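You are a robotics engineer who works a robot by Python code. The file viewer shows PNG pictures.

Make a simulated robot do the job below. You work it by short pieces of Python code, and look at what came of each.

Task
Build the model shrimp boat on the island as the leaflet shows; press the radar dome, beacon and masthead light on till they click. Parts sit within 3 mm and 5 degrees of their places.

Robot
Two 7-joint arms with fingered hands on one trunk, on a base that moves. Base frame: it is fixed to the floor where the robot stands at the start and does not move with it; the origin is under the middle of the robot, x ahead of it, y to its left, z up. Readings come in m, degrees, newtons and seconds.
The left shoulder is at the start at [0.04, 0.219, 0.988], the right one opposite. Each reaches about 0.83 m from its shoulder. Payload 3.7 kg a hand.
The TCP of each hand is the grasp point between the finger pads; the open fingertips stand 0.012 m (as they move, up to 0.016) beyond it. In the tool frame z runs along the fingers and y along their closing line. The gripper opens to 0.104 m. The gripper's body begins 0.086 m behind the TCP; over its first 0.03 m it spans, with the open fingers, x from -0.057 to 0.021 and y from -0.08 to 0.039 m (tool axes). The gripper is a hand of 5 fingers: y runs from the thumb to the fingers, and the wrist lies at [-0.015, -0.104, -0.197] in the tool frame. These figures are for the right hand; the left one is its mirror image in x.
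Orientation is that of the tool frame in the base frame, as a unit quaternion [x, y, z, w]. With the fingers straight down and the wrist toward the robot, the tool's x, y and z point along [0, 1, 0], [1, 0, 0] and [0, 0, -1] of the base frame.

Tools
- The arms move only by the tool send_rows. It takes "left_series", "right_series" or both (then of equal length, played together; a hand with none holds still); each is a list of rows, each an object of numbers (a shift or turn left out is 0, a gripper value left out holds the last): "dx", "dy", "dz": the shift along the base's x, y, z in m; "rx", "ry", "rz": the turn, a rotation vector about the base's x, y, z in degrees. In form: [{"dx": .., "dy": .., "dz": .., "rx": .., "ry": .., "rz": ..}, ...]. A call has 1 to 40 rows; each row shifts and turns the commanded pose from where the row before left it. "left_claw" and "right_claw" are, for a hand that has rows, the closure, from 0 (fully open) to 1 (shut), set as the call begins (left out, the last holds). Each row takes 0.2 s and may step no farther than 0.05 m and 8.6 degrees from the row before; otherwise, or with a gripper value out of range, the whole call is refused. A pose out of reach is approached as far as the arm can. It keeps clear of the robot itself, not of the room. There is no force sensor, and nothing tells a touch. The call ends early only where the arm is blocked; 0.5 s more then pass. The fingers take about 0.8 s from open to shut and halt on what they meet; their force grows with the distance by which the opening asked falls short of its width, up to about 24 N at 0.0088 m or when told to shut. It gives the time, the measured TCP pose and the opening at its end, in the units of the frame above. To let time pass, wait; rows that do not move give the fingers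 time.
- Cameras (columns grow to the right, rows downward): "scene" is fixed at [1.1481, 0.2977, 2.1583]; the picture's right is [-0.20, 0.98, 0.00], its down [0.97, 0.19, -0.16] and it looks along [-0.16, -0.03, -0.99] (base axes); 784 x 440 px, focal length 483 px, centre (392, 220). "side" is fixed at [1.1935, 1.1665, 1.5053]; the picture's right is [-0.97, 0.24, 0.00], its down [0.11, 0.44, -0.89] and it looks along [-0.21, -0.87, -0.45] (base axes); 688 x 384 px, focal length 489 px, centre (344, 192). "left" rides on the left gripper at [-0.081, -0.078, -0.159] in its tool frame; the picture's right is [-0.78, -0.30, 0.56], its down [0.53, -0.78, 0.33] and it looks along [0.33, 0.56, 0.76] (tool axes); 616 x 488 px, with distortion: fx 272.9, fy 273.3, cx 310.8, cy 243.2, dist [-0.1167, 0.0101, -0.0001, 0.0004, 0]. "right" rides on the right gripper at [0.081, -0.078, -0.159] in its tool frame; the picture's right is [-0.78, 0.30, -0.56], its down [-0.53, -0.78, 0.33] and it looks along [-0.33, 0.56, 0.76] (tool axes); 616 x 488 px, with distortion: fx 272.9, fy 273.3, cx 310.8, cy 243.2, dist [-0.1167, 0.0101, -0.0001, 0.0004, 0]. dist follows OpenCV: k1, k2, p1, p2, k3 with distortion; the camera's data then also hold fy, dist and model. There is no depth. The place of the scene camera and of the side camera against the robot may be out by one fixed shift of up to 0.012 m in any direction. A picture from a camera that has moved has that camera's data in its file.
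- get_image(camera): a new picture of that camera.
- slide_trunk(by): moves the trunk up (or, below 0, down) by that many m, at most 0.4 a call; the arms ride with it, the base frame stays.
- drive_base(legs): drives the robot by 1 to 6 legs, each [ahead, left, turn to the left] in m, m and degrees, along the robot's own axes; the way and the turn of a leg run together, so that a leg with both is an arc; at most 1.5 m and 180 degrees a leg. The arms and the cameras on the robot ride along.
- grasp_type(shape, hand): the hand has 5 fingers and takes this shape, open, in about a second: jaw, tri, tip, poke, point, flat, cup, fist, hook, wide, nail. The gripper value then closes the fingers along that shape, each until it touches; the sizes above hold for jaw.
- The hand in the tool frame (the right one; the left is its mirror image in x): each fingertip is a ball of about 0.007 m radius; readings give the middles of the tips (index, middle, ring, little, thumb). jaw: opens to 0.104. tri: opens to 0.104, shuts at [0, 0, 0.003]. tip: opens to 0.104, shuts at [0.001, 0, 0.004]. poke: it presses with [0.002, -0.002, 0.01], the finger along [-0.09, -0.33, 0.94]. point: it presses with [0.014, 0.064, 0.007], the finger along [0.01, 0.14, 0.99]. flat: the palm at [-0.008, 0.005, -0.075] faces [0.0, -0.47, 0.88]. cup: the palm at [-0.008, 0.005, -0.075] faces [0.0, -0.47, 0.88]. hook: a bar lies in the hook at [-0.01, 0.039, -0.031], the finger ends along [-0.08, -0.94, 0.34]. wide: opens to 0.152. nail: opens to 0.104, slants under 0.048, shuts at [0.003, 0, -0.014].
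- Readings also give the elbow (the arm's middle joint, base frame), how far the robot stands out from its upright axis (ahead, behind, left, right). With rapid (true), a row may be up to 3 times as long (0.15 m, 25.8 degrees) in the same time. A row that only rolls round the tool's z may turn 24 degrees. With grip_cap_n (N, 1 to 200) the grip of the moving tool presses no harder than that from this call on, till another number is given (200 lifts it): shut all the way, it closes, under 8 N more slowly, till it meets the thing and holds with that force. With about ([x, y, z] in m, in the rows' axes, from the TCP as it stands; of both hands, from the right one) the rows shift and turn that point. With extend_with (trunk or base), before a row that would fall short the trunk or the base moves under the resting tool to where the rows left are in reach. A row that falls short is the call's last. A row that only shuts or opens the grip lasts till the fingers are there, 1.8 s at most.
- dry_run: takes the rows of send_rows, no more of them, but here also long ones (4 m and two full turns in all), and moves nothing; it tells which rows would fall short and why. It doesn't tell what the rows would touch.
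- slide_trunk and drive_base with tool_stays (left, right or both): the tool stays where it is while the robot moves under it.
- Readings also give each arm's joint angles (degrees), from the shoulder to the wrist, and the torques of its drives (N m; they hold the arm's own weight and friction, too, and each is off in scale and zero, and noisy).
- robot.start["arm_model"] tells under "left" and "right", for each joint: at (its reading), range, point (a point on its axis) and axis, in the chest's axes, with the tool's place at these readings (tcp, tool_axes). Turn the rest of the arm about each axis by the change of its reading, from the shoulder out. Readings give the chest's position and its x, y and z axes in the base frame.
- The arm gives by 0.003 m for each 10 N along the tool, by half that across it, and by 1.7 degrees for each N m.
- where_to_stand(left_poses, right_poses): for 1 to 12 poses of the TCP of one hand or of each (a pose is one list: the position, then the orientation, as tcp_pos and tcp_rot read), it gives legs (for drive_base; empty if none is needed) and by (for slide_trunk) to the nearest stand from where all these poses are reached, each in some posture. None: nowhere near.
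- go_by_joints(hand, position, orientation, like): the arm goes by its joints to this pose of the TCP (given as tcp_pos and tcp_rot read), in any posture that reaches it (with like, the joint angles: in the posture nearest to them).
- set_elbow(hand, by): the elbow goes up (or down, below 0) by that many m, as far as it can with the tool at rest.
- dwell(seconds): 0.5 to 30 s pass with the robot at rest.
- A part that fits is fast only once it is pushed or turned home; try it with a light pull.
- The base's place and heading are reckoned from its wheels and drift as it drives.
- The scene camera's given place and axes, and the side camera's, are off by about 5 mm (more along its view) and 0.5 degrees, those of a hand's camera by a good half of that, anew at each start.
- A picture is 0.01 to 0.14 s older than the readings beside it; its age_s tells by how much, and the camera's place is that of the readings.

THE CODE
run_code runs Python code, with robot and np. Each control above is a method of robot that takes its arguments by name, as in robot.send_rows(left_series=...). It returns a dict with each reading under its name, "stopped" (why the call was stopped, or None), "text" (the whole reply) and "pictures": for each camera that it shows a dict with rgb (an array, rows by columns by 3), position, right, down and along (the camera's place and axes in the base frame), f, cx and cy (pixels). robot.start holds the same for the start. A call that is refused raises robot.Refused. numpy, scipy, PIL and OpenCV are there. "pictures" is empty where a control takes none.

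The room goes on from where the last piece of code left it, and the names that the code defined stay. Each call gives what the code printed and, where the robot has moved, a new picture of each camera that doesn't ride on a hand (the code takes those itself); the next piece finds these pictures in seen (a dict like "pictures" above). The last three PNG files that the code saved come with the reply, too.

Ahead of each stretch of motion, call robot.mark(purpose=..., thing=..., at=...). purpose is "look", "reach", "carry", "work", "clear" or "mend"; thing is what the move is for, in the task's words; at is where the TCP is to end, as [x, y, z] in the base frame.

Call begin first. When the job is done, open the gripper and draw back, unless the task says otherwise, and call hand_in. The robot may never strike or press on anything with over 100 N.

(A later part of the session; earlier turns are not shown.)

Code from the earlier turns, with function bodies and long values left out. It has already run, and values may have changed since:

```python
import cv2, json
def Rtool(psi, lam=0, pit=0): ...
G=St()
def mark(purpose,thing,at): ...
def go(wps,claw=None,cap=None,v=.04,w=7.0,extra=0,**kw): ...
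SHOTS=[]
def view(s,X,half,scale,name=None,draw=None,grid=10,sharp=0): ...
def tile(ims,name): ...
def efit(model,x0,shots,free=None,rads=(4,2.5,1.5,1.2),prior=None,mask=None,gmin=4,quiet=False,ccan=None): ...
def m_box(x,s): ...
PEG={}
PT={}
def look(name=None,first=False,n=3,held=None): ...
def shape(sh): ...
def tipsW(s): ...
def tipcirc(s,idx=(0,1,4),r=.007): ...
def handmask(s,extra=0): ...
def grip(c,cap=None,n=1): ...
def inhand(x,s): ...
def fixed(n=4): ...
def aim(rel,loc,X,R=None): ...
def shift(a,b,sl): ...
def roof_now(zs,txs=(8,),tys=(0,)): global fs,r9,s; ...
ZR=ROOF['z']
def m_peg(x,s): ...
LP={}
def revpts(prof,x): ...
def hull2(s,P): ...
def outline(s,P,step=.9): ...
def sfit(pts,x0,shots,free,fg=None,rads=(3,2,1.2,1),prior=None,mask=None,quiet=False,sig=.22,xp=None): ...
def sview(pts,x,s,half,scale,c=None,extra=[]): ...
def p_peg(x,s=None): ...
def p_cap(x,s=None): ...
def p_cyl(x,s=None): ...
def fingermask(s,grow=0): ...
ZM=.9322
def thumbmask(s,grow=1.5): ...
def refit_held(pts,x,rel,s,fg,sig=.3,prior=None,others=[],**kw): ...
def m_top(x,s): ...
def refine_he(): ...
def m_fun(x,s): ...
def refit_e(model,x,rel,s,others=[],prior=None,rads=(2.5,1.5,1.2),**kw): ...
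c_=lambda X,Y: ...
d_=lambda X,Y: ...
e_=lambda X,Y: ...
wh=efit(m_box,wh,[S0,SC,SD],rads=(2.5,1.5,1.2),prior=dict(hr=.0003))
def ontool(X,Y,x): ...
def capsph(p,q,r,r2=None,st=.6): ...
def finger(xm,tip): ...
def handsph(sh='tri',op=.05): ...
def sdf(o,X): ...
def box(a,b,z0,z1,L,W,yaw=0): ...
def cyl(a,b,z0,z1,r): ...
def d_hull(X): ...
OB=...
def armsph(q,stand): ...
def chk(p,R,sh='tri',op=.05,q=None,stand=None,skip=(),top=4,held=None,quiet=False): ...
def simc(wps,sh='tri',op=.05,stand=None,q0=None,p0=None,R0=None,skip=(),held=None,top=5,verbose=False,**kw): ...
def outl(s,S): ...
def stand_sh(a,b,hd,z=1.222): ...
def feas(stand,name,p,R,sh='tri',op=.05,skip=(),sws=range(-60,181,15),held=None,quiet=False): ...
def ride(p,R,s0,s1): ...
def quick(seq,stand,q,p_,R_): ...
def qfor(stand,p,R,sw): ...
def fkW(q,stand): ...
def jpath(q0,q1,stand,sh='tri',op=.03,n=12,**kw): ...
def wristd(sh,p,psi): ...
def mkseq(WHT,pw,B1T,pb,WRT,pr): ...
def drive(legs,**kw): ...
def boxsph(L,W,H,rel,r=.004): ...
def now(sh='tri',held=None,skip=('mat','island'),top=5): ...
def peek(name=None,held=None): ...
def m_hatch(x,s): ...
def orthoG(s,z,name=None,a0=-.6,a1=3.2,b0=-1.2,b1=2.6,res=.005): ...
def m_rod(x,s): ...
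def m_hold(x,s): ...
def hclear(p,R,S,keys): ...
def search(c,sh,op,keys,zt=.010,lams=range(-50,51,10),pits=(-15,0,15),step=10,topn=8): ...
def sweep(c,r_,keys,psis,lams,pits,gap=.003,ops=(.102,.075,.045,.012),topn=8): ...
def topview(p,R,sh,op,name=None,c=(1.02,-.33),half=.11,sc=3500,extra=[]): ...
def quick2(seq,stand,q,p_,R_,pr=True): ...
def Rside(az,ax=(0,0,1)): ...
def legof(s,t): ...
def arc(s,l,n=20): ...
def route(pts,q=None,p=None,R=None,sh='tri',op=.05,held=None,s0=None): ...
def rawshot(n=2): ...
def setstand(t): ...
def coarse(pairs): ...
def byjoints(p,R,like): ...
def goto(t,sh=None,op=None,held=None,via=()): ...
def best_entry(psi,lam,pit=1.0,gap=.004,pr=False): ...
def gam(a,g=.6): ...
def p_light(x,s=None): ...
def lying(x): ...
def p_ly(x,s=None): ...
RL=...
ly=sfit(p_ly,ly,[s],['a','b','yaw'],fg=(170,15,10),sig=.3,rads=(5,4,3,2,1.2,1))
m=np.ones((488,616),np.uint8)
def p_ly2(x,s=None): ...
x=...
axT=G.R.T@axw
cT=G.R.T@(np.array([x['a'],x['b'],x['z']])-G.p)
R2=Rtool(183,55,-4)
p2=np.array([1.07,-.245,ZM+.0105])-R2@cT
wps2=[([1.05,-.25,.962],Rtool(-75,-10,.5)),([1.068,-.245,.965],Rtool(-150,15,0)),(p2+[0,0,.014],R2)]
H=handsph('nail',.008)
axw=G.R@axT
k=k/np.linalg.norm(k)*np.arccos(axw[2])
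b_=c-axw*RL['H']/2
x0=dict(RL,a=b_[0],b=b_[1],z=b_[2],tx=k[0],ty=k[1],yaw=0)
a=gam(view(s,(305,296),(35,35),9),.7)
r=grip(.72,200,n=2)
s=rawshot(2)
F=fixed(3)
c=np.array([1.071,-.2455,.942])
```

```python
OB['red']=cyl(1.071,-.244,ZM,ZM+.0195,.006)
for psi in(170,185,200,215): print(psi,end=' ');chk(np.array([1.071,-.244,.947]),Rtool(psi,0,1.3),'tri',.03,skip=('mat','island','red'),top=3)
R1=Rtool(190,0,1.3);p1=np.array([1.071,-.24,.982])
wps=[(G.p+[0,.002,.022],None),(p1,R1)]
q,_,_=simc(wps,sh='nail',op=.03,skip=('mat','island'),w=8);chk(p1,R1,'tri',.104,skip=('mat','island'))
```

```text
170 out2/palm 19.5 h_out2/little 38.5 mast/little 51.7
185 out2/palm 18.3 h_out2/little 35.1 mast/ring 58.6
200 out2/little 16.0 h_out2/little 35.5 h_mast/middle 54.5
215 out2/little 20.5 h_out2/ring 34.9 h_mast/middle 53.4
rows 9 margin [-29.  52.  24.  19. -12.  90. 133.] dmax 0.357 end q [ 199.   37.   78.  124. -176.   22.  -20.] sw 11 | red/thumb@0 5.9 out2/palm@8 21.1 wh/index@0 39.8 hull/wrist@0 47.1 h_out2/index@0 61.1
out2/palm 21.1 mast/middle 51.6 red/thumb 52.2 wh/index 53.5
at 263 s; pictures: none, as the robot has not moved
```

```python
for psi in(205,215,225,235):
    R1=Rtool(psi,0,1.3);wps=[(G.p+[0,.002,.022],None),(p1,R1)];print(psi,end=' ');q,_,_=simc(wps,sh='nail',op=.03,skip=('mat','island'),w=8,top=3)
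```

```text
205 rows 9 margin [-17.  51.  24.  19.   6.  90. 133.] dmax 0.357 end q [ 187.   39.   86.  125. -158.   25.  -15.] sw 4 | red/thumb@0 6.0 out2/little@8 20.5 wh/index@0 39.8
215 rows 10 margin [ -8.  52.  24.  19.  18.  91. 133.] dmax 0.358 end q [ 178.   40.   91.  125. -146.   24.  -12.] sw -2 | red/thumb@0 5.9 out2/little@9 24.2 wh/index@0 39.8
225 rows 10 margin [  2.  51.  24.  21.  33.  95. 133.] dmax 0.357 end q [ 168.   39.   96.  123. -131.   20.  -11.] sw -8 | red/thumb@0 6.0 out2/ring@9 29.3 wh/index@0 39.8
235 rows 11 margin [ 16.  51.  24.  23.  43. 100. 133.] dmax 0.357 end q [ 154.   38.  101.  121. -113.   13.  -13.] sw -20 | red/thumb@0 6.0 out2/ring@10 31.4 hull/cam@4 36.9
at 263 s; pictures: none, as the robot has not moved
```

```python
lp=LP['red']
for psi in(245,255,270):
    R1=Rtool(psi,0,1.3);wps=[(G.p+[0,.002,.022],None),(p1,R1)];print(psi,end=' ');q,p_,R_=simc(wps,sh='nail',op=.03,skip=('mat','island'),w=8,top=3);chk(p1,R1,'tri',.104,skip=('mat','island'))
    q,p_,R_=simc([([1.071,-.244,.947],None)],op=.025,q0=q,p0=p_,R0=R_,skip=('mat','island'),top=3)
    q,p_,R_=simc([([1.07,-.235,1.0],None),([1.03,-.05,1.13],Rtool((psi+185)/2,0,1.3)),([.955,.2,1.14],Rtool(185,0,1.3)),([lp['a'],lp['b'],1.10],None),([lp['a'],lp['b'],1.068],None)],op=.012,q0=q,p0=p_,R0=R_,skip=('mat','island','red'),top=5)
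for psi in range(150,240,10): print(psi,end=' ');chk(np.array([lp['a'],lp['b'],ZR+.0138]),Rtool(psi,0,1.3),'tri',.02,skip=('cabin',),top=4)
```

```text
245 rows 12 margin [ 60.  48.  24.  27.  43.  90. 133.] dmax 0.361 end q [110.  30. 102. 117. -95. -25.  -2.] sw -63 | red/thumb@0 5.9 hull/cam@4 26.3 out2/index@11 28.9
out2/middle 13.8 h_out2/middle 23.1 mast/index 41.7 h_mast/index 46.3
rows 1 margin [ 62.  56.  39.  28.  77.  95. 164.] dmax 0.358 end q [108.  33. 108. 116. -87. -20.  -8.] sw -60 | red/thumb@0 5.9 out2/middle@0 24.2 h_out2/middle@0 25.1
rows 17 margin [ 55.  24.  42.  25.  47.  61. 156.] dmax 0.543 end q [ 100.    9.   98.   63. -113.  -49.   16.] sw -77 | cabin/thumb@16 3.1 green/thumb@16 5.8 funnel/thumb@16 9.6 p2/thumb@16 16.6 out2/middle@0 28.3
255 rows 13 margin [ 66.  44.  24.  28.  43.  75. 133.] dmax 0.373 end q [  95.   27.  100.  114. -102.  -40.   19.] sw -79 | red/thumb@0 5.9 hull/cam@5 15.8 out2/index@12 20.0
out2/middle 7.3 h_out2/middle 19.9 mast/index 48.3 red/middle 49.9
rows 1 margin [ 77.  52.  41.  32.  66.  79. 153.] dmax 0.374 end q [ 93.  29. 106. 112. -98. -36.  19.] sw -77 | red/thumb@0 5.9 out2/middle@0 22.8 h_out2/middle@0 24.3
rows 17 margin [ 63.  25.  44.  28.  52.  58. 153.] dmax 0.543 end q [  98.    9.   94.   63. -108.  -52.   15.] sw -82 | cabin/thumb@16 3.1 green/thumb@16 5.8 funnel/thumb@16 9.6 p2/thumb@16 16.6 out2/middle@0 27.4
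270 rows 14 margin [ 65.  41.  24.  28.  43.  59. 131.] dmax 0.397 end q [  84.   28.   97.  107. -108.  -56.   41.] sw -91 | hull/cam@5 0.9 red/thumb@0 6.0 out2/index@13 12.5
out2/index 8.3 h_out2/index 20.2 red/index 49.9 mast/index 62.4
rows 1 margin [ 89.  51.  44.  38.  59.  62. 130.] dmax 0.401 end q [  81.   28.  103.  106. -105.  -53.   42.] sw -90 | red/thumb@0 5.9 out2/index@0 24.5 h_out2/index@0 25.8
rows 17 margin [ 68.  25.  48.  33.  51.  54. 131.] dmax 0.543 end q [  95.    9.   89.   63. -103.  -55.   14.] sw -87 | cabin/thumb@16 3.1 green/thumb@16 5.8 funnel/thumb@16 9.6 p2/thumb@16 16.6 out2/index@0 29.3
150 funnel/thumb -6.1 green/thumb 9.0 p2/index 23.5 hull/middle 34.2
160 funnel/thumb -1.1 green/thumb 5.8 p2/thumb 25.8 hull/middle 34.4
170 green/thumb 3.5 funnel/thumb 3.8 p2/thumb 22.8 hull/middle 34.9
180 green/thumb 2.8 funnel/thumb 8.1 p2/thumb 19.2 hull/index 34.6
190 green/thumb 3.6 funnel/ring 9.6 p2/thumb 14.6 hull/index 34.2
200 green/thumb 5.9 p2/thumb 9.4 funnel/ring 9.4 hull/index 34.2
210 p2/thumb 4.1 green/thumb 9.2 funnel/ring 9.3 p1/thumb 32.7
220 p2/thumb -1.0 funnel/ring 9.2 green/thumb 13.0 p1/thumb 27.8
230 p2/thumb -5.3 funnel/middle 8.7 green/thumb 17.1 p1/thumb 23.7
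at 263 s; pictures: none, as the robot has not moved
```

```python
R1=Rtool(245,0,1.3);p1=np.array([1.071,-.232,.982])
wps=[(G.p+[0,.002,.022],None),(p1,R1)]
q,p_,R_=simc(wps,sh='nail',op=.03,skip=('mat','island'),w=8,top=3);chk(p1,R1,'tri',.104,skip=('mat','island'))
mark('mend','red light',[1.071,-.244,.947])
r=go(wps,w=8)
r=shape('tri')
s=look('l.png');s['em']=handmask(s)
x=sfit(p_light,dict(RL,a=1.071,b=-.244),[s],['a','b'],fg=(170,15,10),sig=.3,rads=(6,4,3,2,1.2,1))
sview(p_light,x,s,35,10).save('a.png')
```

```text
rows 12 margin [ 62.  47.  24.  27.  43.  89. 133.] dmax 0.362 end q [108.  28. 102. 117. -96. -26.   1.] sw -65 | red/thumb@0 5.9 hull/cam@4 26.1 out2/index@11 35.3
out2/middle 20.7 h_out2/middle 28.1 red/middle 43.5 mast/index 46.2
t 266.3 stop None tcp [ 1.0706 -0.2317  0.9815] [-114.78   -0.21    1.85] err [-0.4  0.3 -0.5] w 0.0295 J [111.0, 28.6, 102.6, 118.9, -94.7, -22.7, -1.7] sw -62 d 0.345 leaf 0.510 stand [  1.7    -0.119 102.065   1.222]
tri 0.0995 [[-0.0081, 0.0581, 0.003], [0.0088, 0.0539, 0.0044], [0.0241, -0.0067, -0.0556], [0.0374, -0.008, -0.0621], [-0.0011, -0.0594, 0.0021]]
shot 87 {'g': 131, 'd': 0} med 0.12 sd [0.35 0.29 0.28] TCP [ 1.0719 -0.2308  0.9814] [-114.92   -0.14    1.84] vs cmd [ 0.93  1.19 -0.62] [-0.43  0.35  0.07]
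sfit n [70] med 0.16 a=1072.2(0.1) b=-244.9(0.1)
crop 87 u=X/10+293.5 v=Y/10+261.5 (700, 700)
at 267 s; pictures: scene, side, l.png, a.png
```

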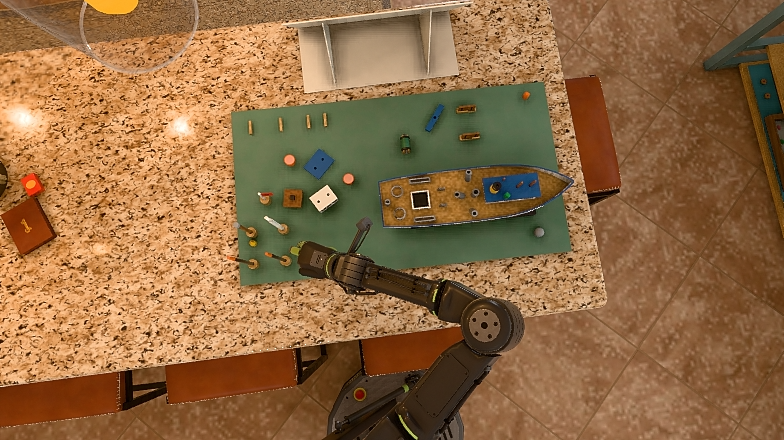

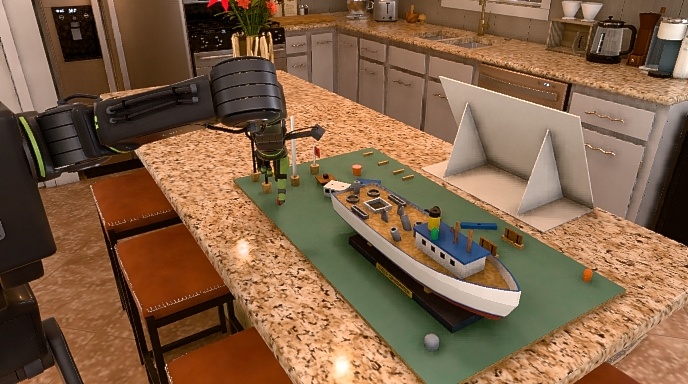

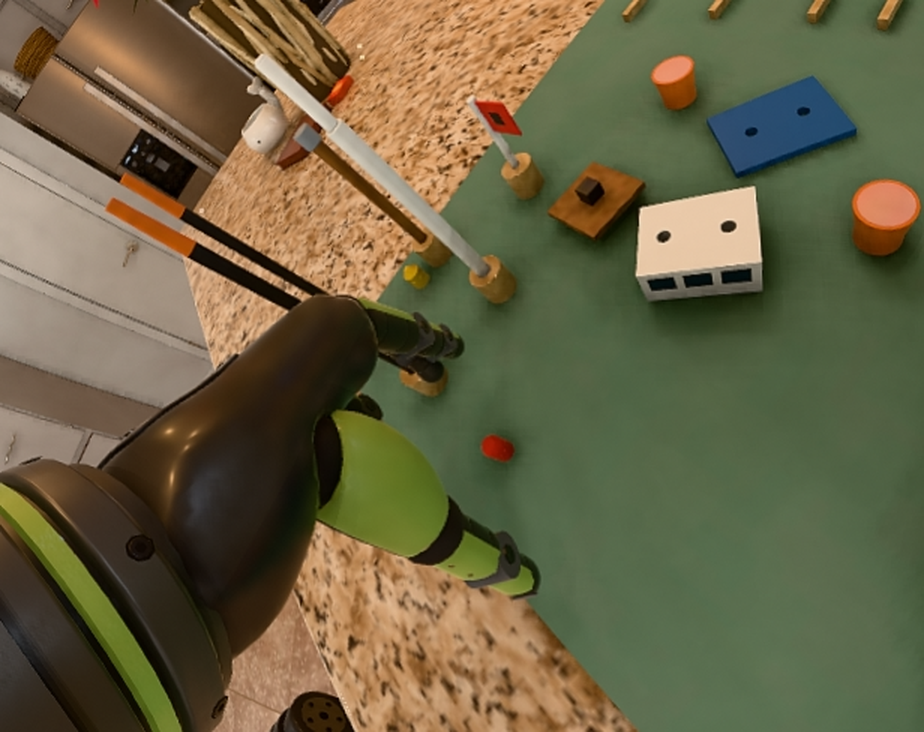

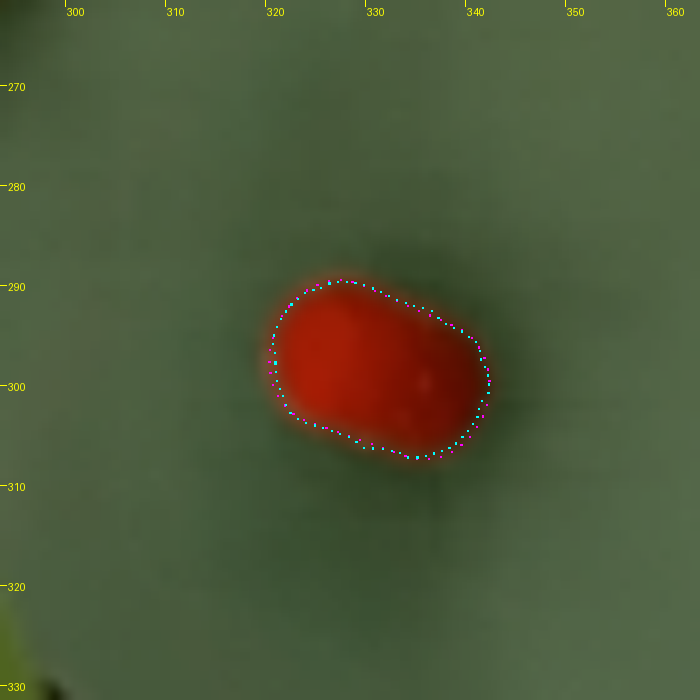

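```python
PT['red']=x;Rg=Rtool(245,0,1.3)
def pgrasp(x,R,h,y=.0003): return np.array([x['a'],x['b'],x.get('z',ZM)+h])-R@[0,y,.0038]
pg=pgrasp(x,Rg,.0103)
mark('reach','red light',pg)
r=go([(pg+[0,.002,.02],Rg),(pg+[0,0,.008],Rg)],claw=.76,v=.012,extra=1)
s=look();s['em']=thumbmask(s)
x=sfit(p_light,x,[s],['a','b'],fg=(170,15,10),sig=.3);pg=pgrasp(x,Rg,.0103);print(np.round((pg-G.p)*1e3,1))
r=go([(pg,Rg)],v=.005)
r=grip(1,3,n=5)
s=look();s['em']=thumbmask(s)
x2=sfit(p_light,dict(x,tx=0,ty=0),[s],['a','b','tx','ty'],fg=(170,15,10),sig=.3,prior=dict(a=.001,b=.001,tx=.05,ty=.05))
gam(sview(p_light,x2,s,35,10,extra=[tipcirc(s)]),.7).save('a.png');print(inhand(x2,s)[0])
```

```text
t 268.7 stop None tcp [ 1.071  -0.2448  0.9558] [-114.9     0.21    1.25] err [-1.4 -0.2  1.5] w 0.0281 J [110.9, 33.6, 106.4, 117.2, -87.0, -19.5, -9.7] sw -59 d 0.352 leaf 0.509 stand [  1.7    -0.119 102.063   1.221]
shot 88 {'g': 147, 'd': 0} med 0.09 sd [0.19 0.09 0.14] TCP [ 1.0715 -0.2441  0.9543] [-114.91    0.24    1.19] vs cmd [-0.91  0.49  0.02] [ 0.   -0.27  0.1 ]
sfit n [80] med 0.25 a=1072.2(0.1) b=-245.1(0.1)
[ 0.9 -0.6 -8. ]
t 269.6 stop None tcp [ 1.0723 -0.2453  0.9454] [-114.78   -0.02    1.27] err [-0.1 -0.6 -0.9] w 0.0242 J [111.2, 34.4, 107.8, 117.3, -82.9, -17.8, -13.3] sw -58 d 0.352 leaf 0.512 stand [  1.7    -0.119 102.065   1.22 ]
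t 271.5 stop None tcp [ 1.0722 -0.245   0.9455] [-114.78   -0.02    1.27] err [-0.2 -0.3 -0.8] w 0.0056 J [111.2, 34.4, 107.8, 117.3, -82.9, -17.8, -13.3] sw -58 d 0.352 leaf 0.512 stand [  1.7    -0.119 102.065   1.22 ]
tips [[-0.0088, 0.0079, 0.004], [0.0091, 0.0093, 0.003], [0.0254, -0.0053, -0.0599], [0.0361, -0.0071, -0.0654], [0.0005, -0.0107, 0.003]]
shot 89 {'g': 192, 'd': 0} med 0.07 sd [0.12 0.07 0.12] TCP [ 1.0723 -0.2444  0.9457] [-114.9    -0.11    1.34] vs cmd [-0.04  0.34 -0.61] [0.01 0.12 0.1 ]
sfit n [54] med 0.13 a=1072.3(0.1) b=-246.0(0.2) tx=1.29°(1.32) ty=-0.58°(0.85)
crop 89 u=X/10+278.5 v=Y/10+261.5 (700, 700)
[0.0007 0.0012 0.0135]
at 272 s; pictures: scene, side, a.png
```

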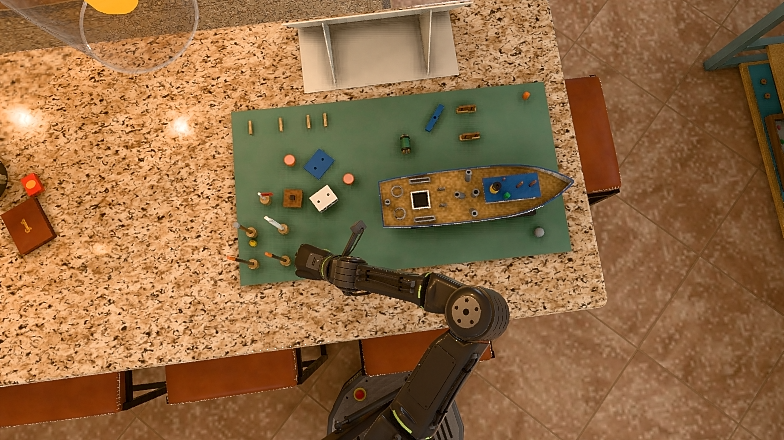

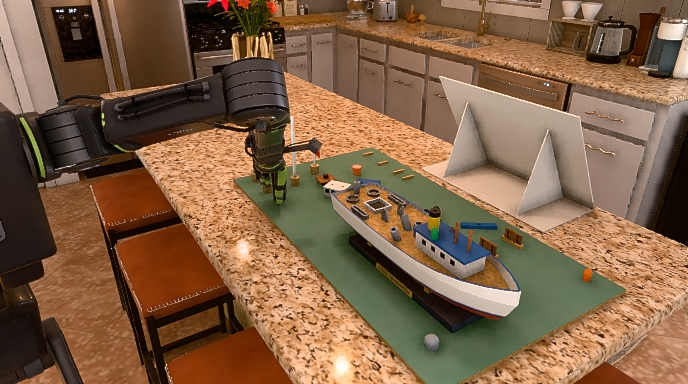

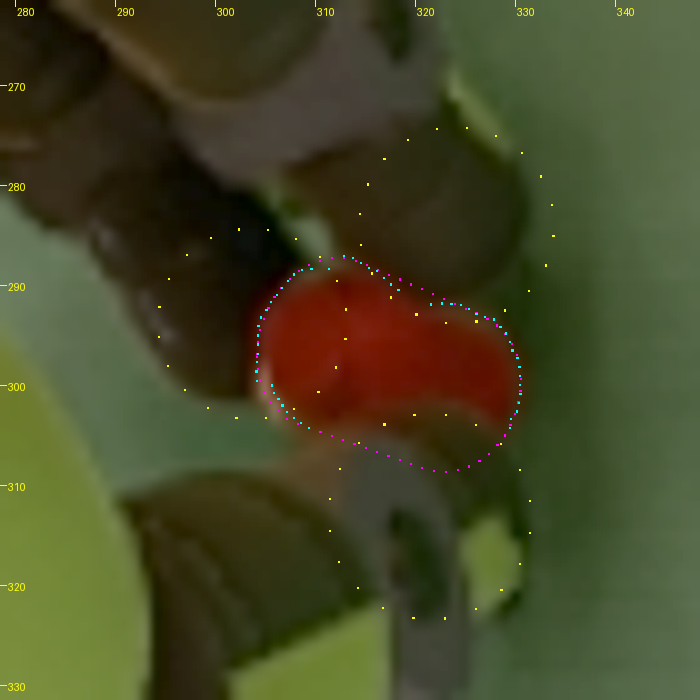

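```python
rel=inhand(x2,s);xh=x2;OB.pop('red')
def roundsph(rel,r,H): return capsph(rel[0]+rel[1]@[0,0,r],rel[0]+rel[1]@[0,0,max(H-r,r+1e-4)],r*1.15)
def heldbox(rel,r,H): return np.array([[u,v,w] for u in(-r,r) for v in(-r,r) for w in(0,H)])@rel[1].T+rel[0]
held=roundsph(rel,.006,.019);hb=heldbox(rel,.008,.02)
Rp_=Rtool(194,0,1.3);pp_=aim(rel,[0,0,0],[lp['a'],lp['b'],ZR],Rp_)
wps=[(G.p+[0,.004,.04],None),([1.045,-.08,1.11],Rtool(228,0,1.3)),([.975,.17,1.135],Rtool(198,0,1.3)),(pp_+[0,-.002,.052],Rp_),(pp_+[0,0,.03],None)]
simc(wps,op=.008,held=held,skip=('mat','island'),top=6)
mark('carry','red light',pp_)
r=go(wps)
s=look('l.png',held=hb);s['em']=thumbmask(s)
xh2=refit_held(p_light,xh,rel,s,(170,15,10))
gam(sview(p_light,xh2,s,60,7,extra=[outline(s,p_peg(lp))[0],outline(s,p_peg(dict(PEG['p2'],z=ZR,H=PEG['p2']['z']-ZR,c=.0008)))[0]]),.7).save('a.png')
```

```text
rows 16 margin [ 56.  23.  42.  25.  43.  56. 142.] dmax 0.557 end q [ 101.   10.   93.   57. -120.  -58.   30.] sw -81 | funnel/thumb@15 13.8 p2/thumb@15 15.7 green/thumb@15 22.9 out2/middle@0 28.3 cabin/held@15 29.1 h_out2/middle@0 33.5
t 275.2 stop None tcp [0.9513 0.2181 1.0973] [-166.23    0.1     0.87] err [ 0.3 -1.5 -0.3] w 0.0056 J [100.9, 8.7, 92.3, 60.5, -117.5, -57.3, 27.2] sw -81 d 0.547 leaf 0.456 stand [  1.7    -0.119 102.061   1.224]
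shot 90 {'g': 180, 'd': 40} med 0.09 sd [0.08 0.11 0.14] TCP [0.9498 0.2189 1.0974] [-166.26    0.06    0.83] vs cmd [-1.13 -0.74 -0.28] [ 0.06 -0.48 -0.26]
sfit n [51] med 0.12 a=948.9(0.3) b=217.8(0.4) z=1083.8(0.7) tx=0.45°(1.17) ty=-1.87°(1.24)
crop 90 u=X/7+253.5 v=Y/7+236.5 (840, 840)
at 275 s; pictures: scene, side, l.png, a.png
```

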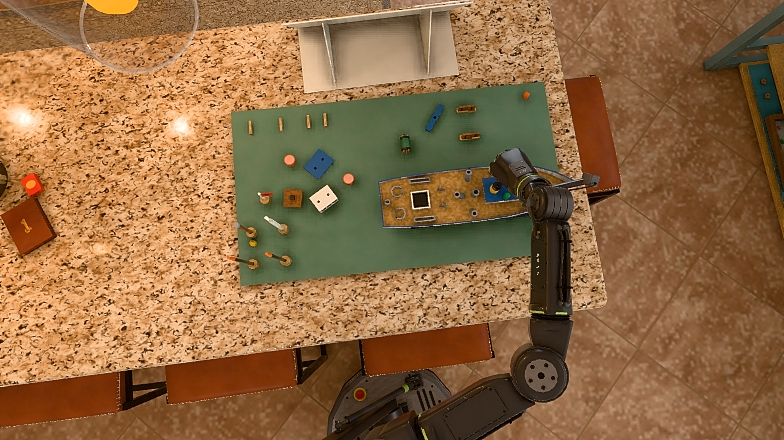

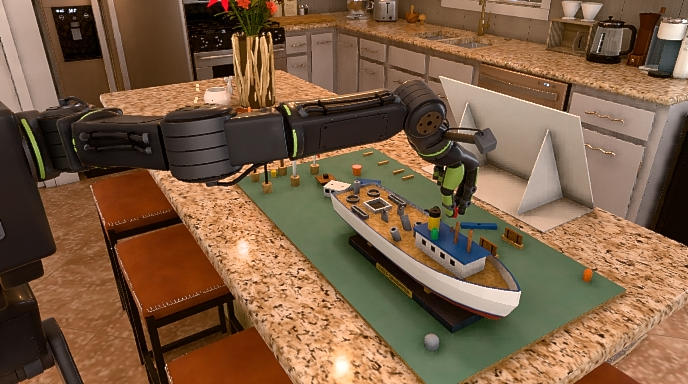

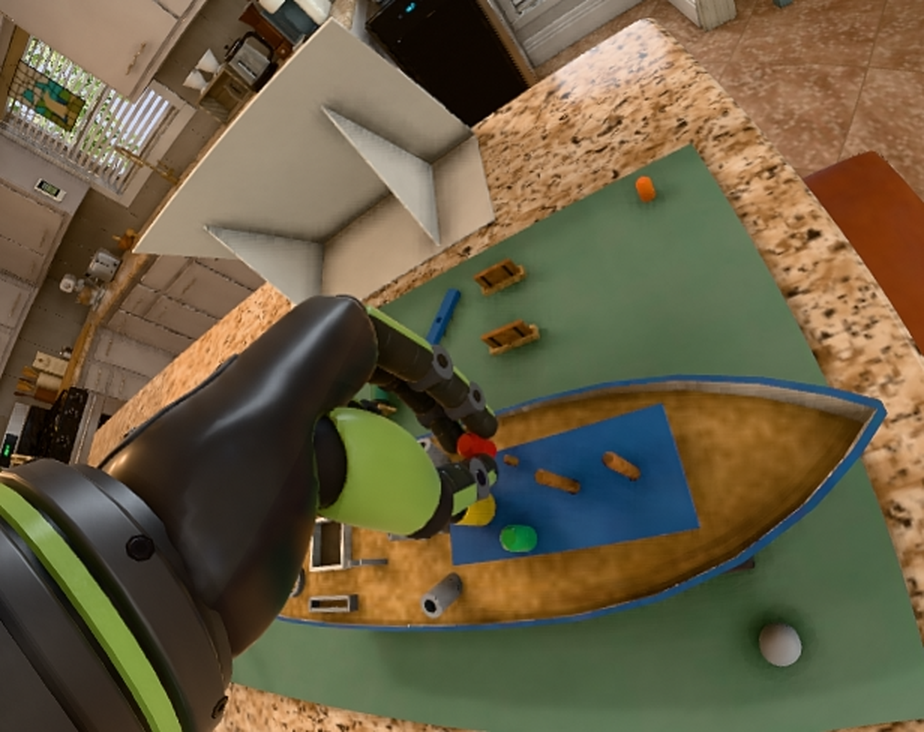

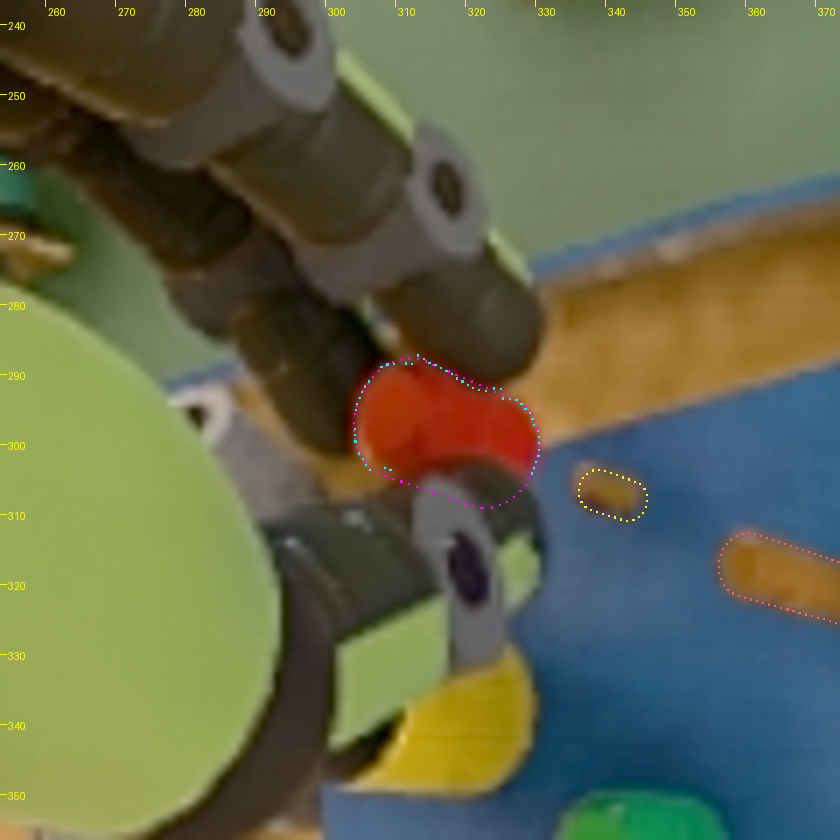

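```python
s=SHOTS[-1]
pk=sfit(p_peg,lp,[s],['a','b','H'],fg=(150,95,35),sig=.35,prior=dict(H=.0005),rads=(2,1.2,1))
for k in('p1','p2'): sfit(p_peg,dict(PEG[k],z=ZR,H=PEG[k]['z']-ZR,c=.0008),[s],['a','b','H'],fg=(150,95,35),sig=.35,rads=(2,1.2,1),prior=dict(H=.001))
rel=inhand(xh2,s);print(rel[0]);tg=np.array([(pk['a']*2+lp['a'])/3,(pk['b']*2+lp['b'])/3,ZR])
Rp_=Rtool(194,0,1.3)
r=go([(aim(rel,[0,0,0],tg+[0,0,.012],Rp_),Rp_)],v=.007)
s=look(held=hb);s['em']=thumbmask(s)
xh3=refit_held(p_light,xh2,rel,s,(170,15,10));print('off',np.round((np.array([xh3['a'],xh3['b'],xh3['z']])-tg)*1e3,2))
gam(sview(p_light,xh3,s,40,10,extra=[outline(s,p_peg(pk))[0]]),.7).save('a.png')
```

```text
sfit n [31] med 0.15 a=948.8(0.2) b=217.9(0.2) H=8.9(0.4)
sfit n [72] med 0.13 a=969.4(0.1) b=278.9(0.1) H=41.6(0.5)
sfit n [81] med 0.11 a=969.2(0.1) b=248.8(0.1) H=40.8(0.4)
[0.0009 0.001  0.0136]
t 276.5 stop None tcp [0.9521 0.2191 1.0802] [-165.86   -0.27    1.61] err [ 2.  -0.2  0.5] w 0.0068 J [98.6, 7.8, 92.6, 61.9, -116.1, -55.3, 28.0] sw -83 d 0.544 leaf 0.455 stand [  1.7    -0.119 102.071   1.223]
shot 91 {'g': 222, 'd': 61} med 0.08 sd [0.05 0.06 0.09] TCP [0.9502 0.2205 1.0801] [-165.82   -0.17    1.7 ] vs cmd [0.11 1.15 0.41] [0.07 0.43 0.18]
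sfit n [41] med 0.14 a=949.3(0.3) b=219.4(0.4) z=1066.5(0.7) tx=2.44°(1.30) ty=-1.08°(1.28)
off [ 0.17  1.25 12.38]
crop 91 u=X/10+273.5 v=Y/10+256.5 (800, 800)
at 276 s; pictures: scene, side, a.png
```

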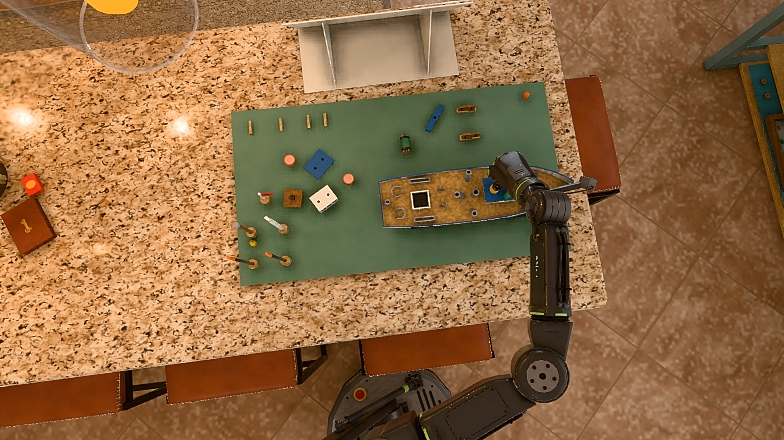

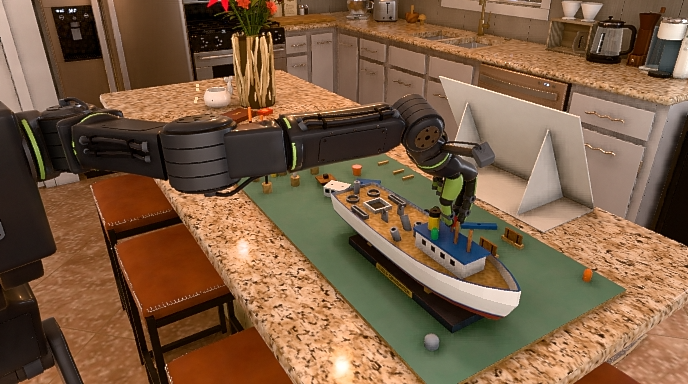

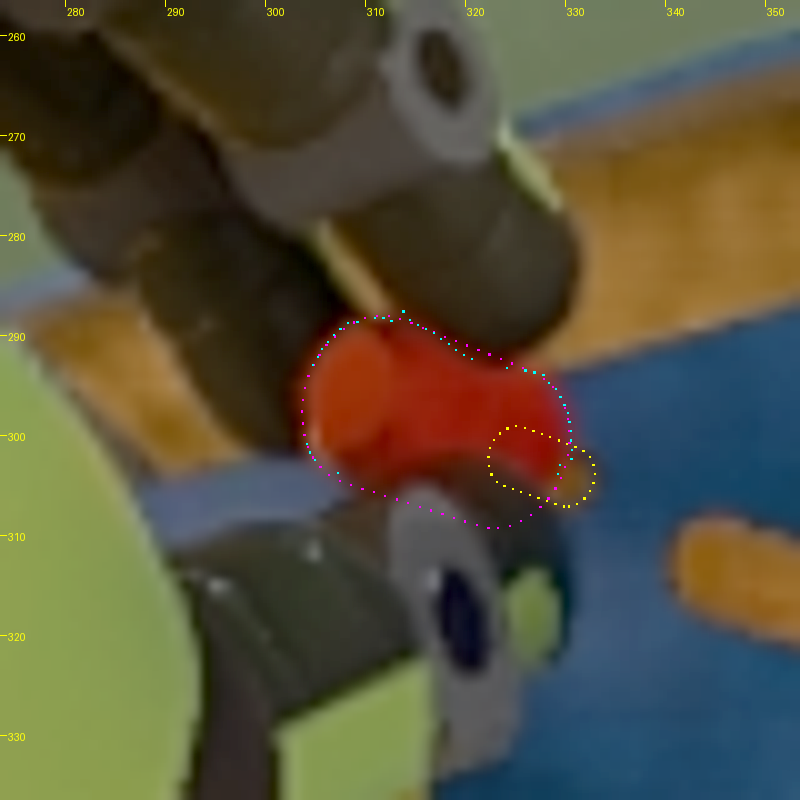

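```python
def step_to(X,rel,R=None,v=.003,extra=0): return go([(aim(rel,[0,0,0],X,R),R)],v=v,extra=extra)
def chk_round(pts,xh,rel,tg,fg,hb,extra=lambda s:[],sig=.3,half=40,name='a.png',mask=thumbmask,**kw):
    s=look(held=hb);s['em']=mask(s);y=refit_held(pts,xh,rel,s,fg,sig=sig,**kw);print('off',np.round((np.array([y['a'],y['b'],y['z']])-tg)*1e3,2))
    gam(sview(pts,y,s,half,int(400/half),extra=extra(s)),.7).save(name);return y
step_to(tg+[0,0,.0098],rel)
y=chk_round(p_light,xh3,rel,tg,(170,15,10),hb,lambda s:[outline(s,p_peg(pk))[0]])
```

```text
t 277.2 stop None tcp [0.9502 0.218  1.0778] [-165.96   -0.02    1.59] err [ 0.  -1.3  0.3] w 0.0068 J [98.6, 7.9, 92.9, 62.0, -115.9, -55.1, 27.6] sw -82 d 0.543 leaf 0.454 stand [  1.7    -0.119 102.077   1.224]
shot 92 {'g': 198, 'd': 67} med 0.08 sd [0.05 0.05 0.08] TCP [0.95   0.2194 1.078 ] [-165.94   -0.09    1.5 ] vs cmd [-0.26  0.09  0.51] [-0.03 -0.22 -0.12]
sfit n [43] med 0.14 a=949.0(0.3) b=218.3(0.4) z=1064.4(0.7) tx=2.21°(1.26) ty=-1.40°(1.30)
off [-0.09  0.14 10.22]
crop 92 u=X/10+273.5 v=Y/10+256.5 (800, 800)
at 277 s; pictures: scene, side, a.png
```

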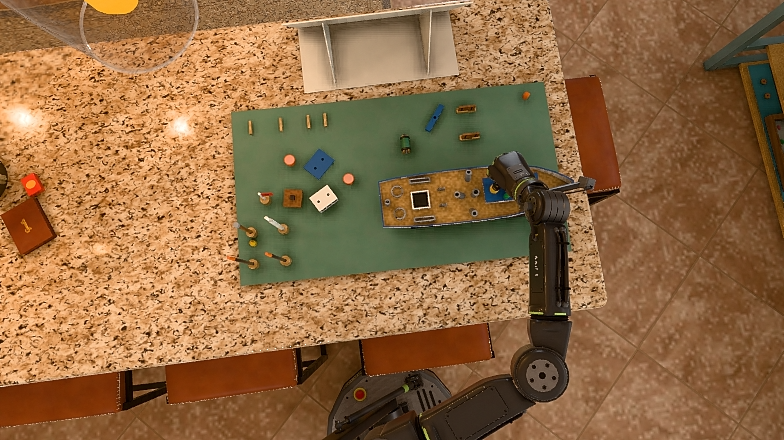

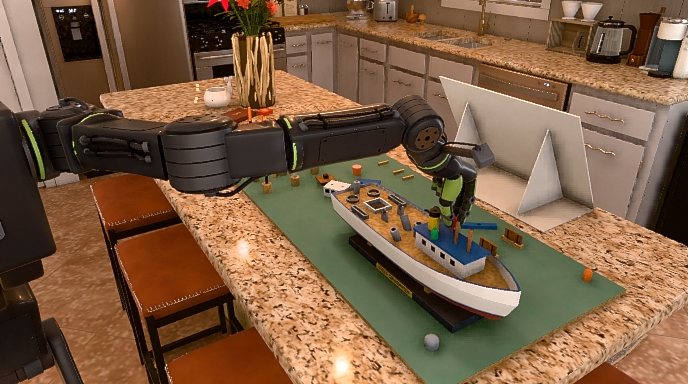

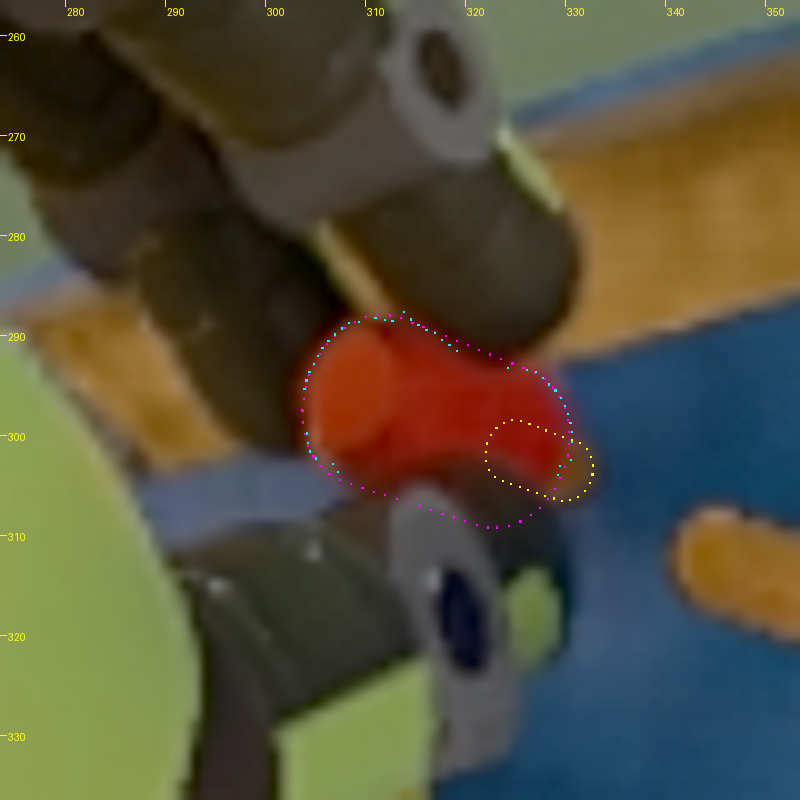

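```python
step_to(tg+[0,0,.004],rel,v=.002)
y=chk_round(p_light,xh3,rel,tg,(170,15,10),hb,lambda s:[outline(s,p_peg(pk))[0]],prior=dict(a=.001,b=.001,z=.002,tx=.08,ty=.08));print(inhand(y,SHOTS[-1])[0],rel[0])
```

```text
t 278.5 stop None tcp [0.9501 0.216  1.0703] [-165.96   -0.02    1.59] err [-0.1 -3.3 -1.4] w 0.0049 J [98.7, 7.9, 94.4, 62.4, -117.0, -53.8, 28.0] sw -81 d 0.543 leaf 0.453 stand [  1.7    -0.119 102.073   1.223]
shot 93 {'g': 194, 'd': 66} med 0.08 sd [0.05 0.05 0.09] TCP [0.9503 0.2188 1.0714] [-165.95   -0.06    1.5 ] vs cmd [ 0.08 -0.52 -0.32] [-0.03 -0.01 -0.01]
sfit n [51] med 0.13 a=948.6(0.5) b=217.7(0.6) z=1057.3(1.2) tx=1.87°(1.63) ty=1.52°(1.65)
off [-0.51 -0.44  3.16]
crop 93 u=X/10+273.5 v=Y/10+256.5 (800, 800)
[0.0007 0.0015 0.0141] [0.0009 0.001  0.0136]
at 279 s; pictures: scene, side, a.png
```

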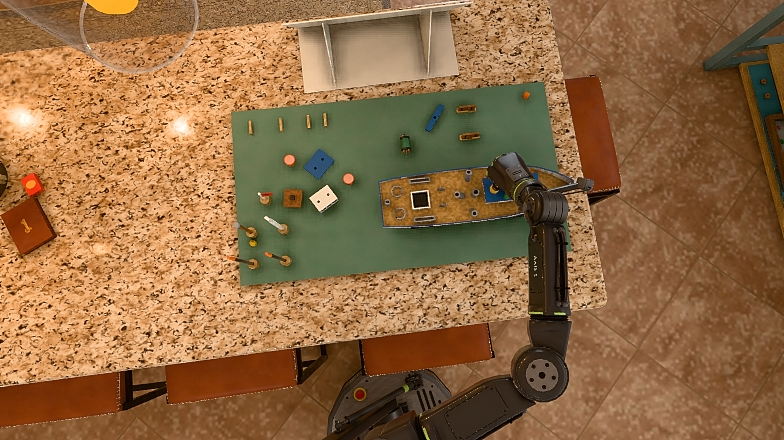

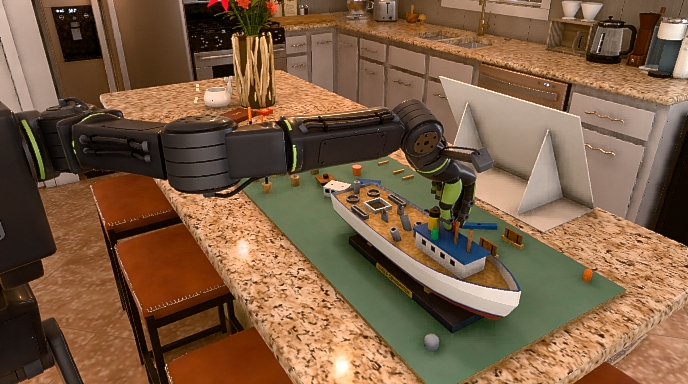

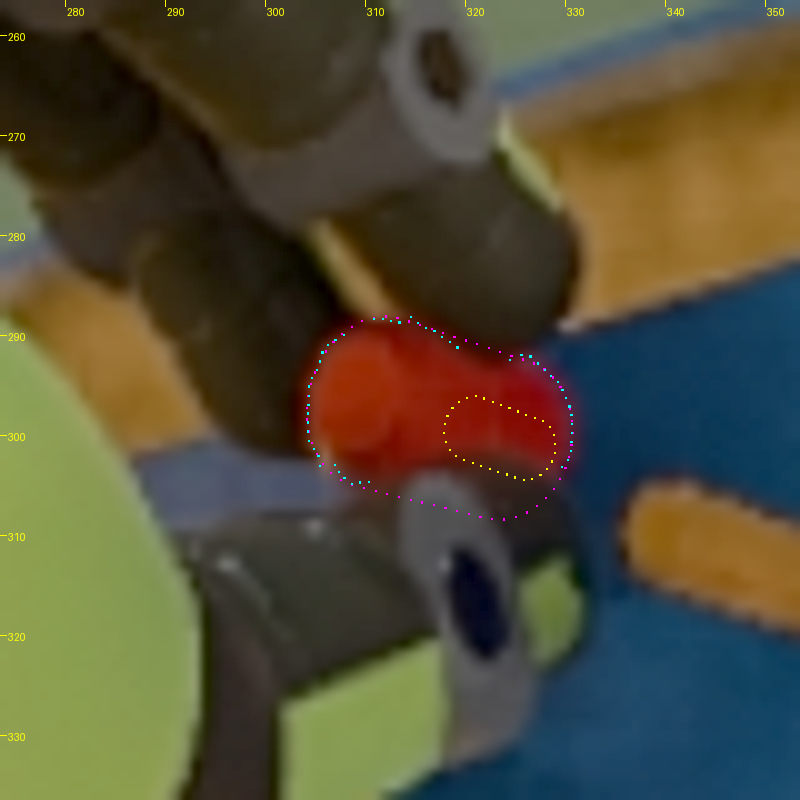

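```python
r=go([(G.p+[0,.0003,-.0042],None)],v=.002)
mark('clear','red light',G.p+[0,0,.06])
r=grip(.82,200,n=1)
r=go([(G.p+[0,0,.062],None)],v=.022)
s=look('l.png');s['em']=handmask(s);F=fixed(4)
y=sfit(p_light,dict(RL,a=tg[0],b=tg[1],z=ZR,tx=0,ty=0),[s,F[1]],['a','b','z','tx','ty'],fg=(170,15,10),sig=.3,prior=dict(tx=.05,ty=.05))
tile([sview(p_light,y,s,35,10),sview(p_light,y,F[1],25,14)],'a.png')
OB['red']=cyl(lp['a'],lp['b'],ZR,ZR+.0195,.006)
ws=[SHOTS[i] for i in(60,66,68,69,70,71,76,77,87)]
for k in ws: k['em']=handmask(k,3)
wh=efit(m_box,dict(wh,z=.9572),ws,free=['a','b','z','yaw','L','W','H','h1','h2','hr'],rads=(2,1.5,1.2))
```

```text
t 279.5 stop None tcp [0.9503 0.2189 1.0666] [-165.97   -0.02    1.59] err [ 0.1 -0.2 -0.6] w 0.0043 J [98.2, 7.8, 94.5, 62.5, -116.6, -53.5, 28.1] sw -81 d 0.542 leaf 0.453 stand [  1.7    -0.119 102.066   1.223]
t 280.8 stop None tcp [0.9503 0.2187 1.0667] [-165.97   -0.02    1.59] err [-0.  -0.4 -0.5] w 0.0171 J [98.2, 7.8, 94.5, 62.5, -116.7, -53.5, 28.1] sw -81 d 0.542 leaf 0.453 stand [  1.7    -0.119 102.066   1.223]
tips [[-0.0083, 0.0175, 0.0033], [0.0087, 0.0166, 0.0037], [0.0248, -0.0073, -0.0557], [0.0374, -0.007, -0.0631], [0.0005, -0.0168, 0.0026]]
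t 282.0 stop None tcp [0.9513 0.2186 1.1293] [-165.97   -0.02    1.59] err [ 1.  -0.5  0.1] w 0.0171 J [103.9, 8.7, 90.9, 59.0, -120.3, -59.5, 28.1] sw -81 d 0.551 leaf 0.465 stand [  1.7    -0.119 102.066   1.222]
shot 94 {'g': 270, 'd': 62} med 0.07 sd [0.06 0.09 0.09] TCP [0.9507 0.2194 1.1286] [-165.93   -0.05    1.5 ] vs cmd [ 0.44  0.3  -0.6 ] [-0.   -0.    0.02]
sfit n [63, 37] med 0.11 a=949.7(0.2) b=219.0(0.3) z=1054.8(0.7) tx=-3.97°(1.21) ty=1.77°(0.90)
crop 94 u=X/10+318.5 v=Y/10+275.5 (700, 700)
crop side* u=X/14+426.5 v=Y/14+199.5 (700, 700)
fit n [105, 96, 126, 116, 88, 117, 86, 109, 110] med 0.24 a=923.5(0.0) b=-215.2(0.0) z=958.1(0.1) yaw=120.85°(0.07) L=56.4(0.1) W=44.0(0.1) H=25.7(0.2) h1=15.0(0.1) h2=-15.2(0.1) hr=3.3(0.0)
at 282 s; pictures: scene, side, l.png, a.png
```

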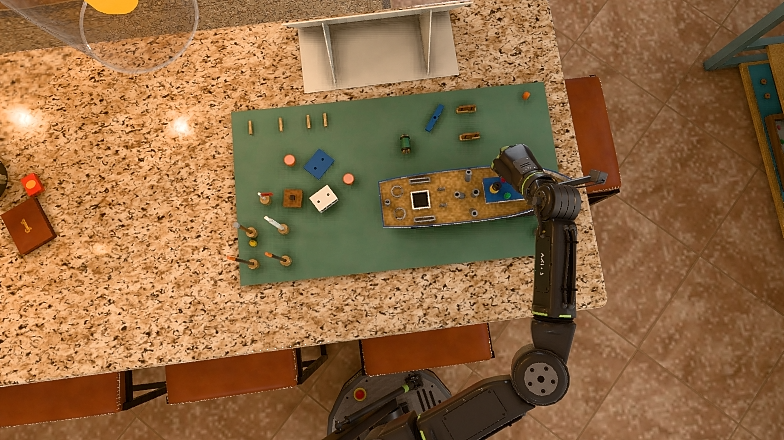

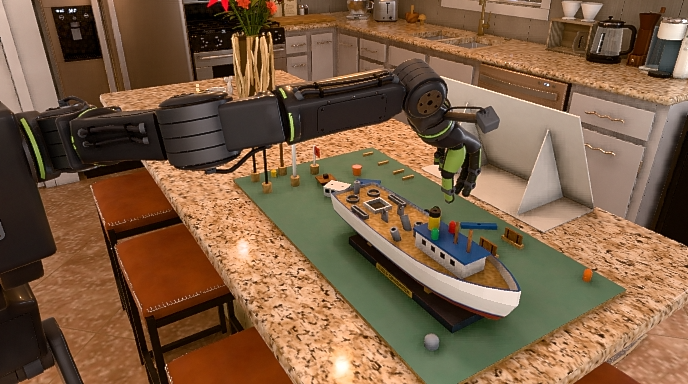

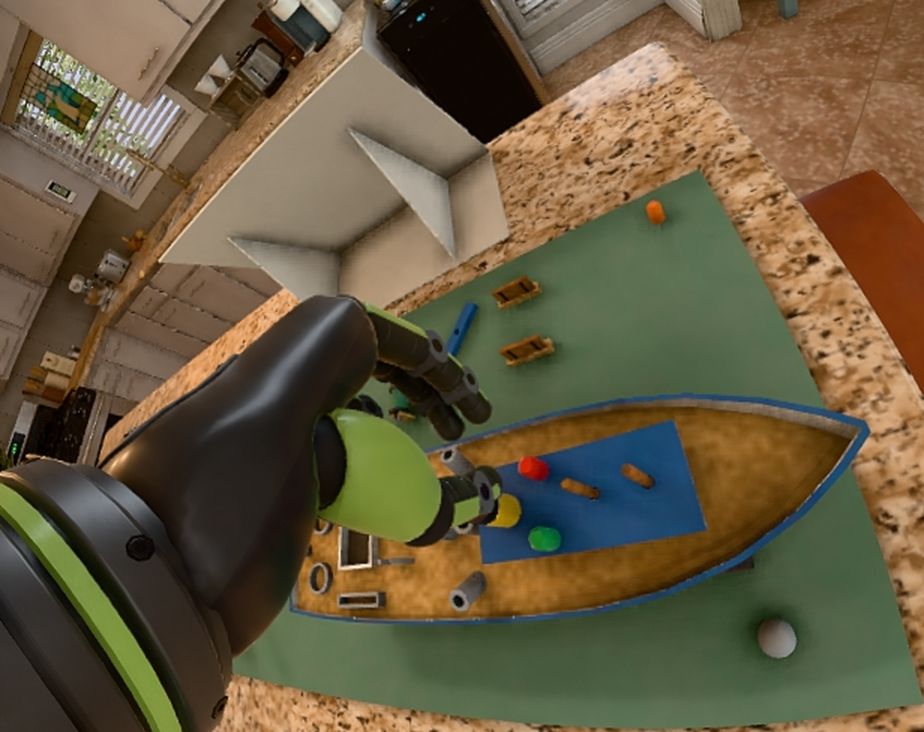

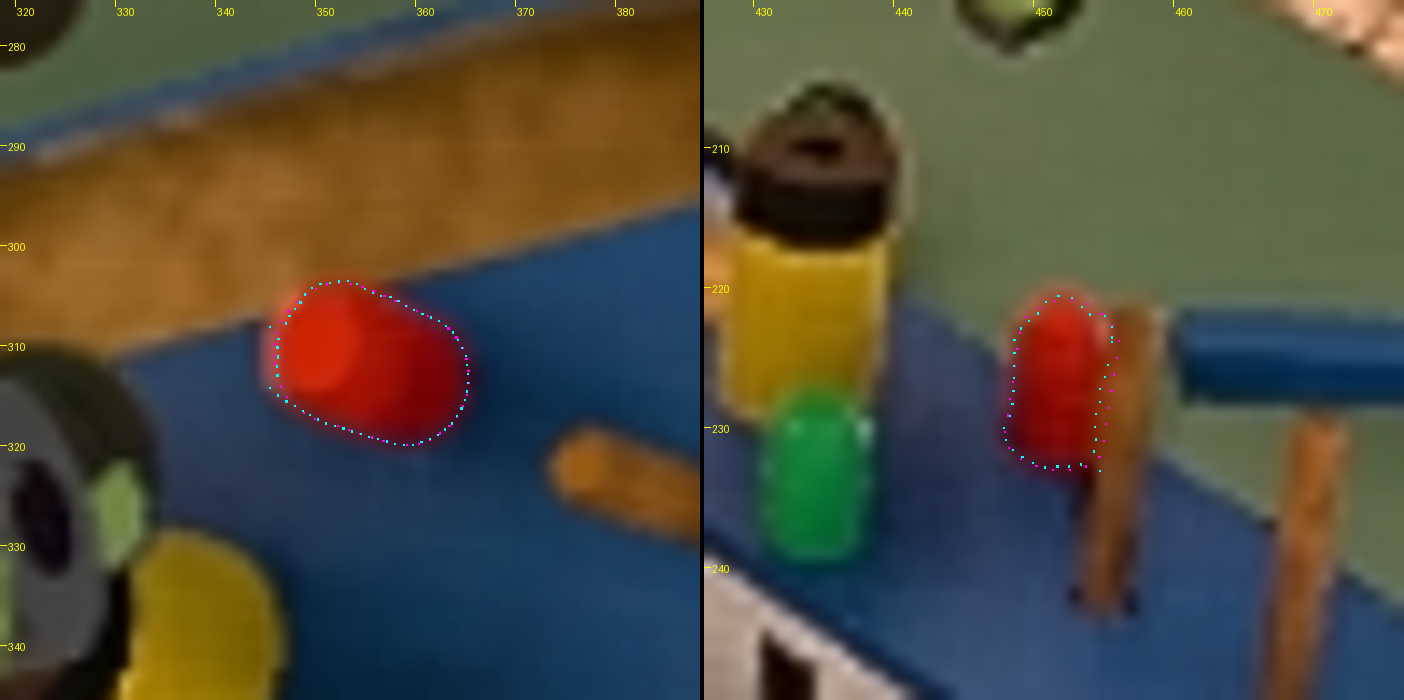

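```python
OB['wh']=box(wh['a'],wh['b'],ZM,.958,.0565,.044,np.degrees(wh['yaw']));wh.update(z=ZM+.0258,H=.0258,h1=.015,h2=-.015)
Rg=Rtool(np.degrees(wh['yaw'])+90,0,1.3);pg=np.array([wh['a'],wh['b'],ZM+.016])-Rg@[0,-.001,.0038]
wps=[(G.p+[.002,-.03,.008],None),([.94,-.06,1.125],Rtool(203,0,1.3)),([.926,-.19,1.06],Rg),(pg+[0,.002,.05],None),(pg+[0,0,.026],None)]
simc(wps+[(pg,None)],op=.06,skip=('mat','island'),top=7)
mark('reach','wheelhouse',pg)
r=go(wps,claw=.42)
s=look('l.png');s['em']=handmask(s)
x=efit(m_box,wh,[s],free=['a','b','yaw'],rads=(2,1.2));print(np.round((pg-G.p)*1e3,1))
```

```text
rows 15 margin [ 38.  31.  40.  51.  44.  56. 123.] dmax 0.547 end q [132.  51. 107.  89. -87. -10. -49.] sw -35 | wh/thumb@14 6.5 wr/index@14 15.0 hatch/middle@14 19.7 funnel/thumb@1 35.2 p2/thumb@0 37.7 knob/middle@14 37.8 green/thumb@0 46.1
t 285.3 stop None tcp [ 0.9249 -0.2166  0.9775] [-149.2     0.18    1.41] err [ 2.1 -0.9 -0.5] w 0.0615 J [134.5, 47.5, 102.0, 91.9, -90.7, -12.7, -45.8] sw -36 d 0.453 leaf 0.404 stand [  1.7    -0.119 102.067   1.221]
shot 95 {'g': 172, 'd': 0} med 0.09 sd [0.39 0.21 0.36] TCP [ 0.9247 -0.2161  0.9773] [-149.21    0.17    1.38] vs cmd [ 1.96 -0.42 -0.69] [-0.19 -0.02 -0.05]
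fit n [107] med 0.18 a=924.2(0.1) b=-215.0(0.1) yaw=120.77°(0.17)
[ -2.    0.4 -25.3]
at 285 s; pictures: scene, side, l.png
```

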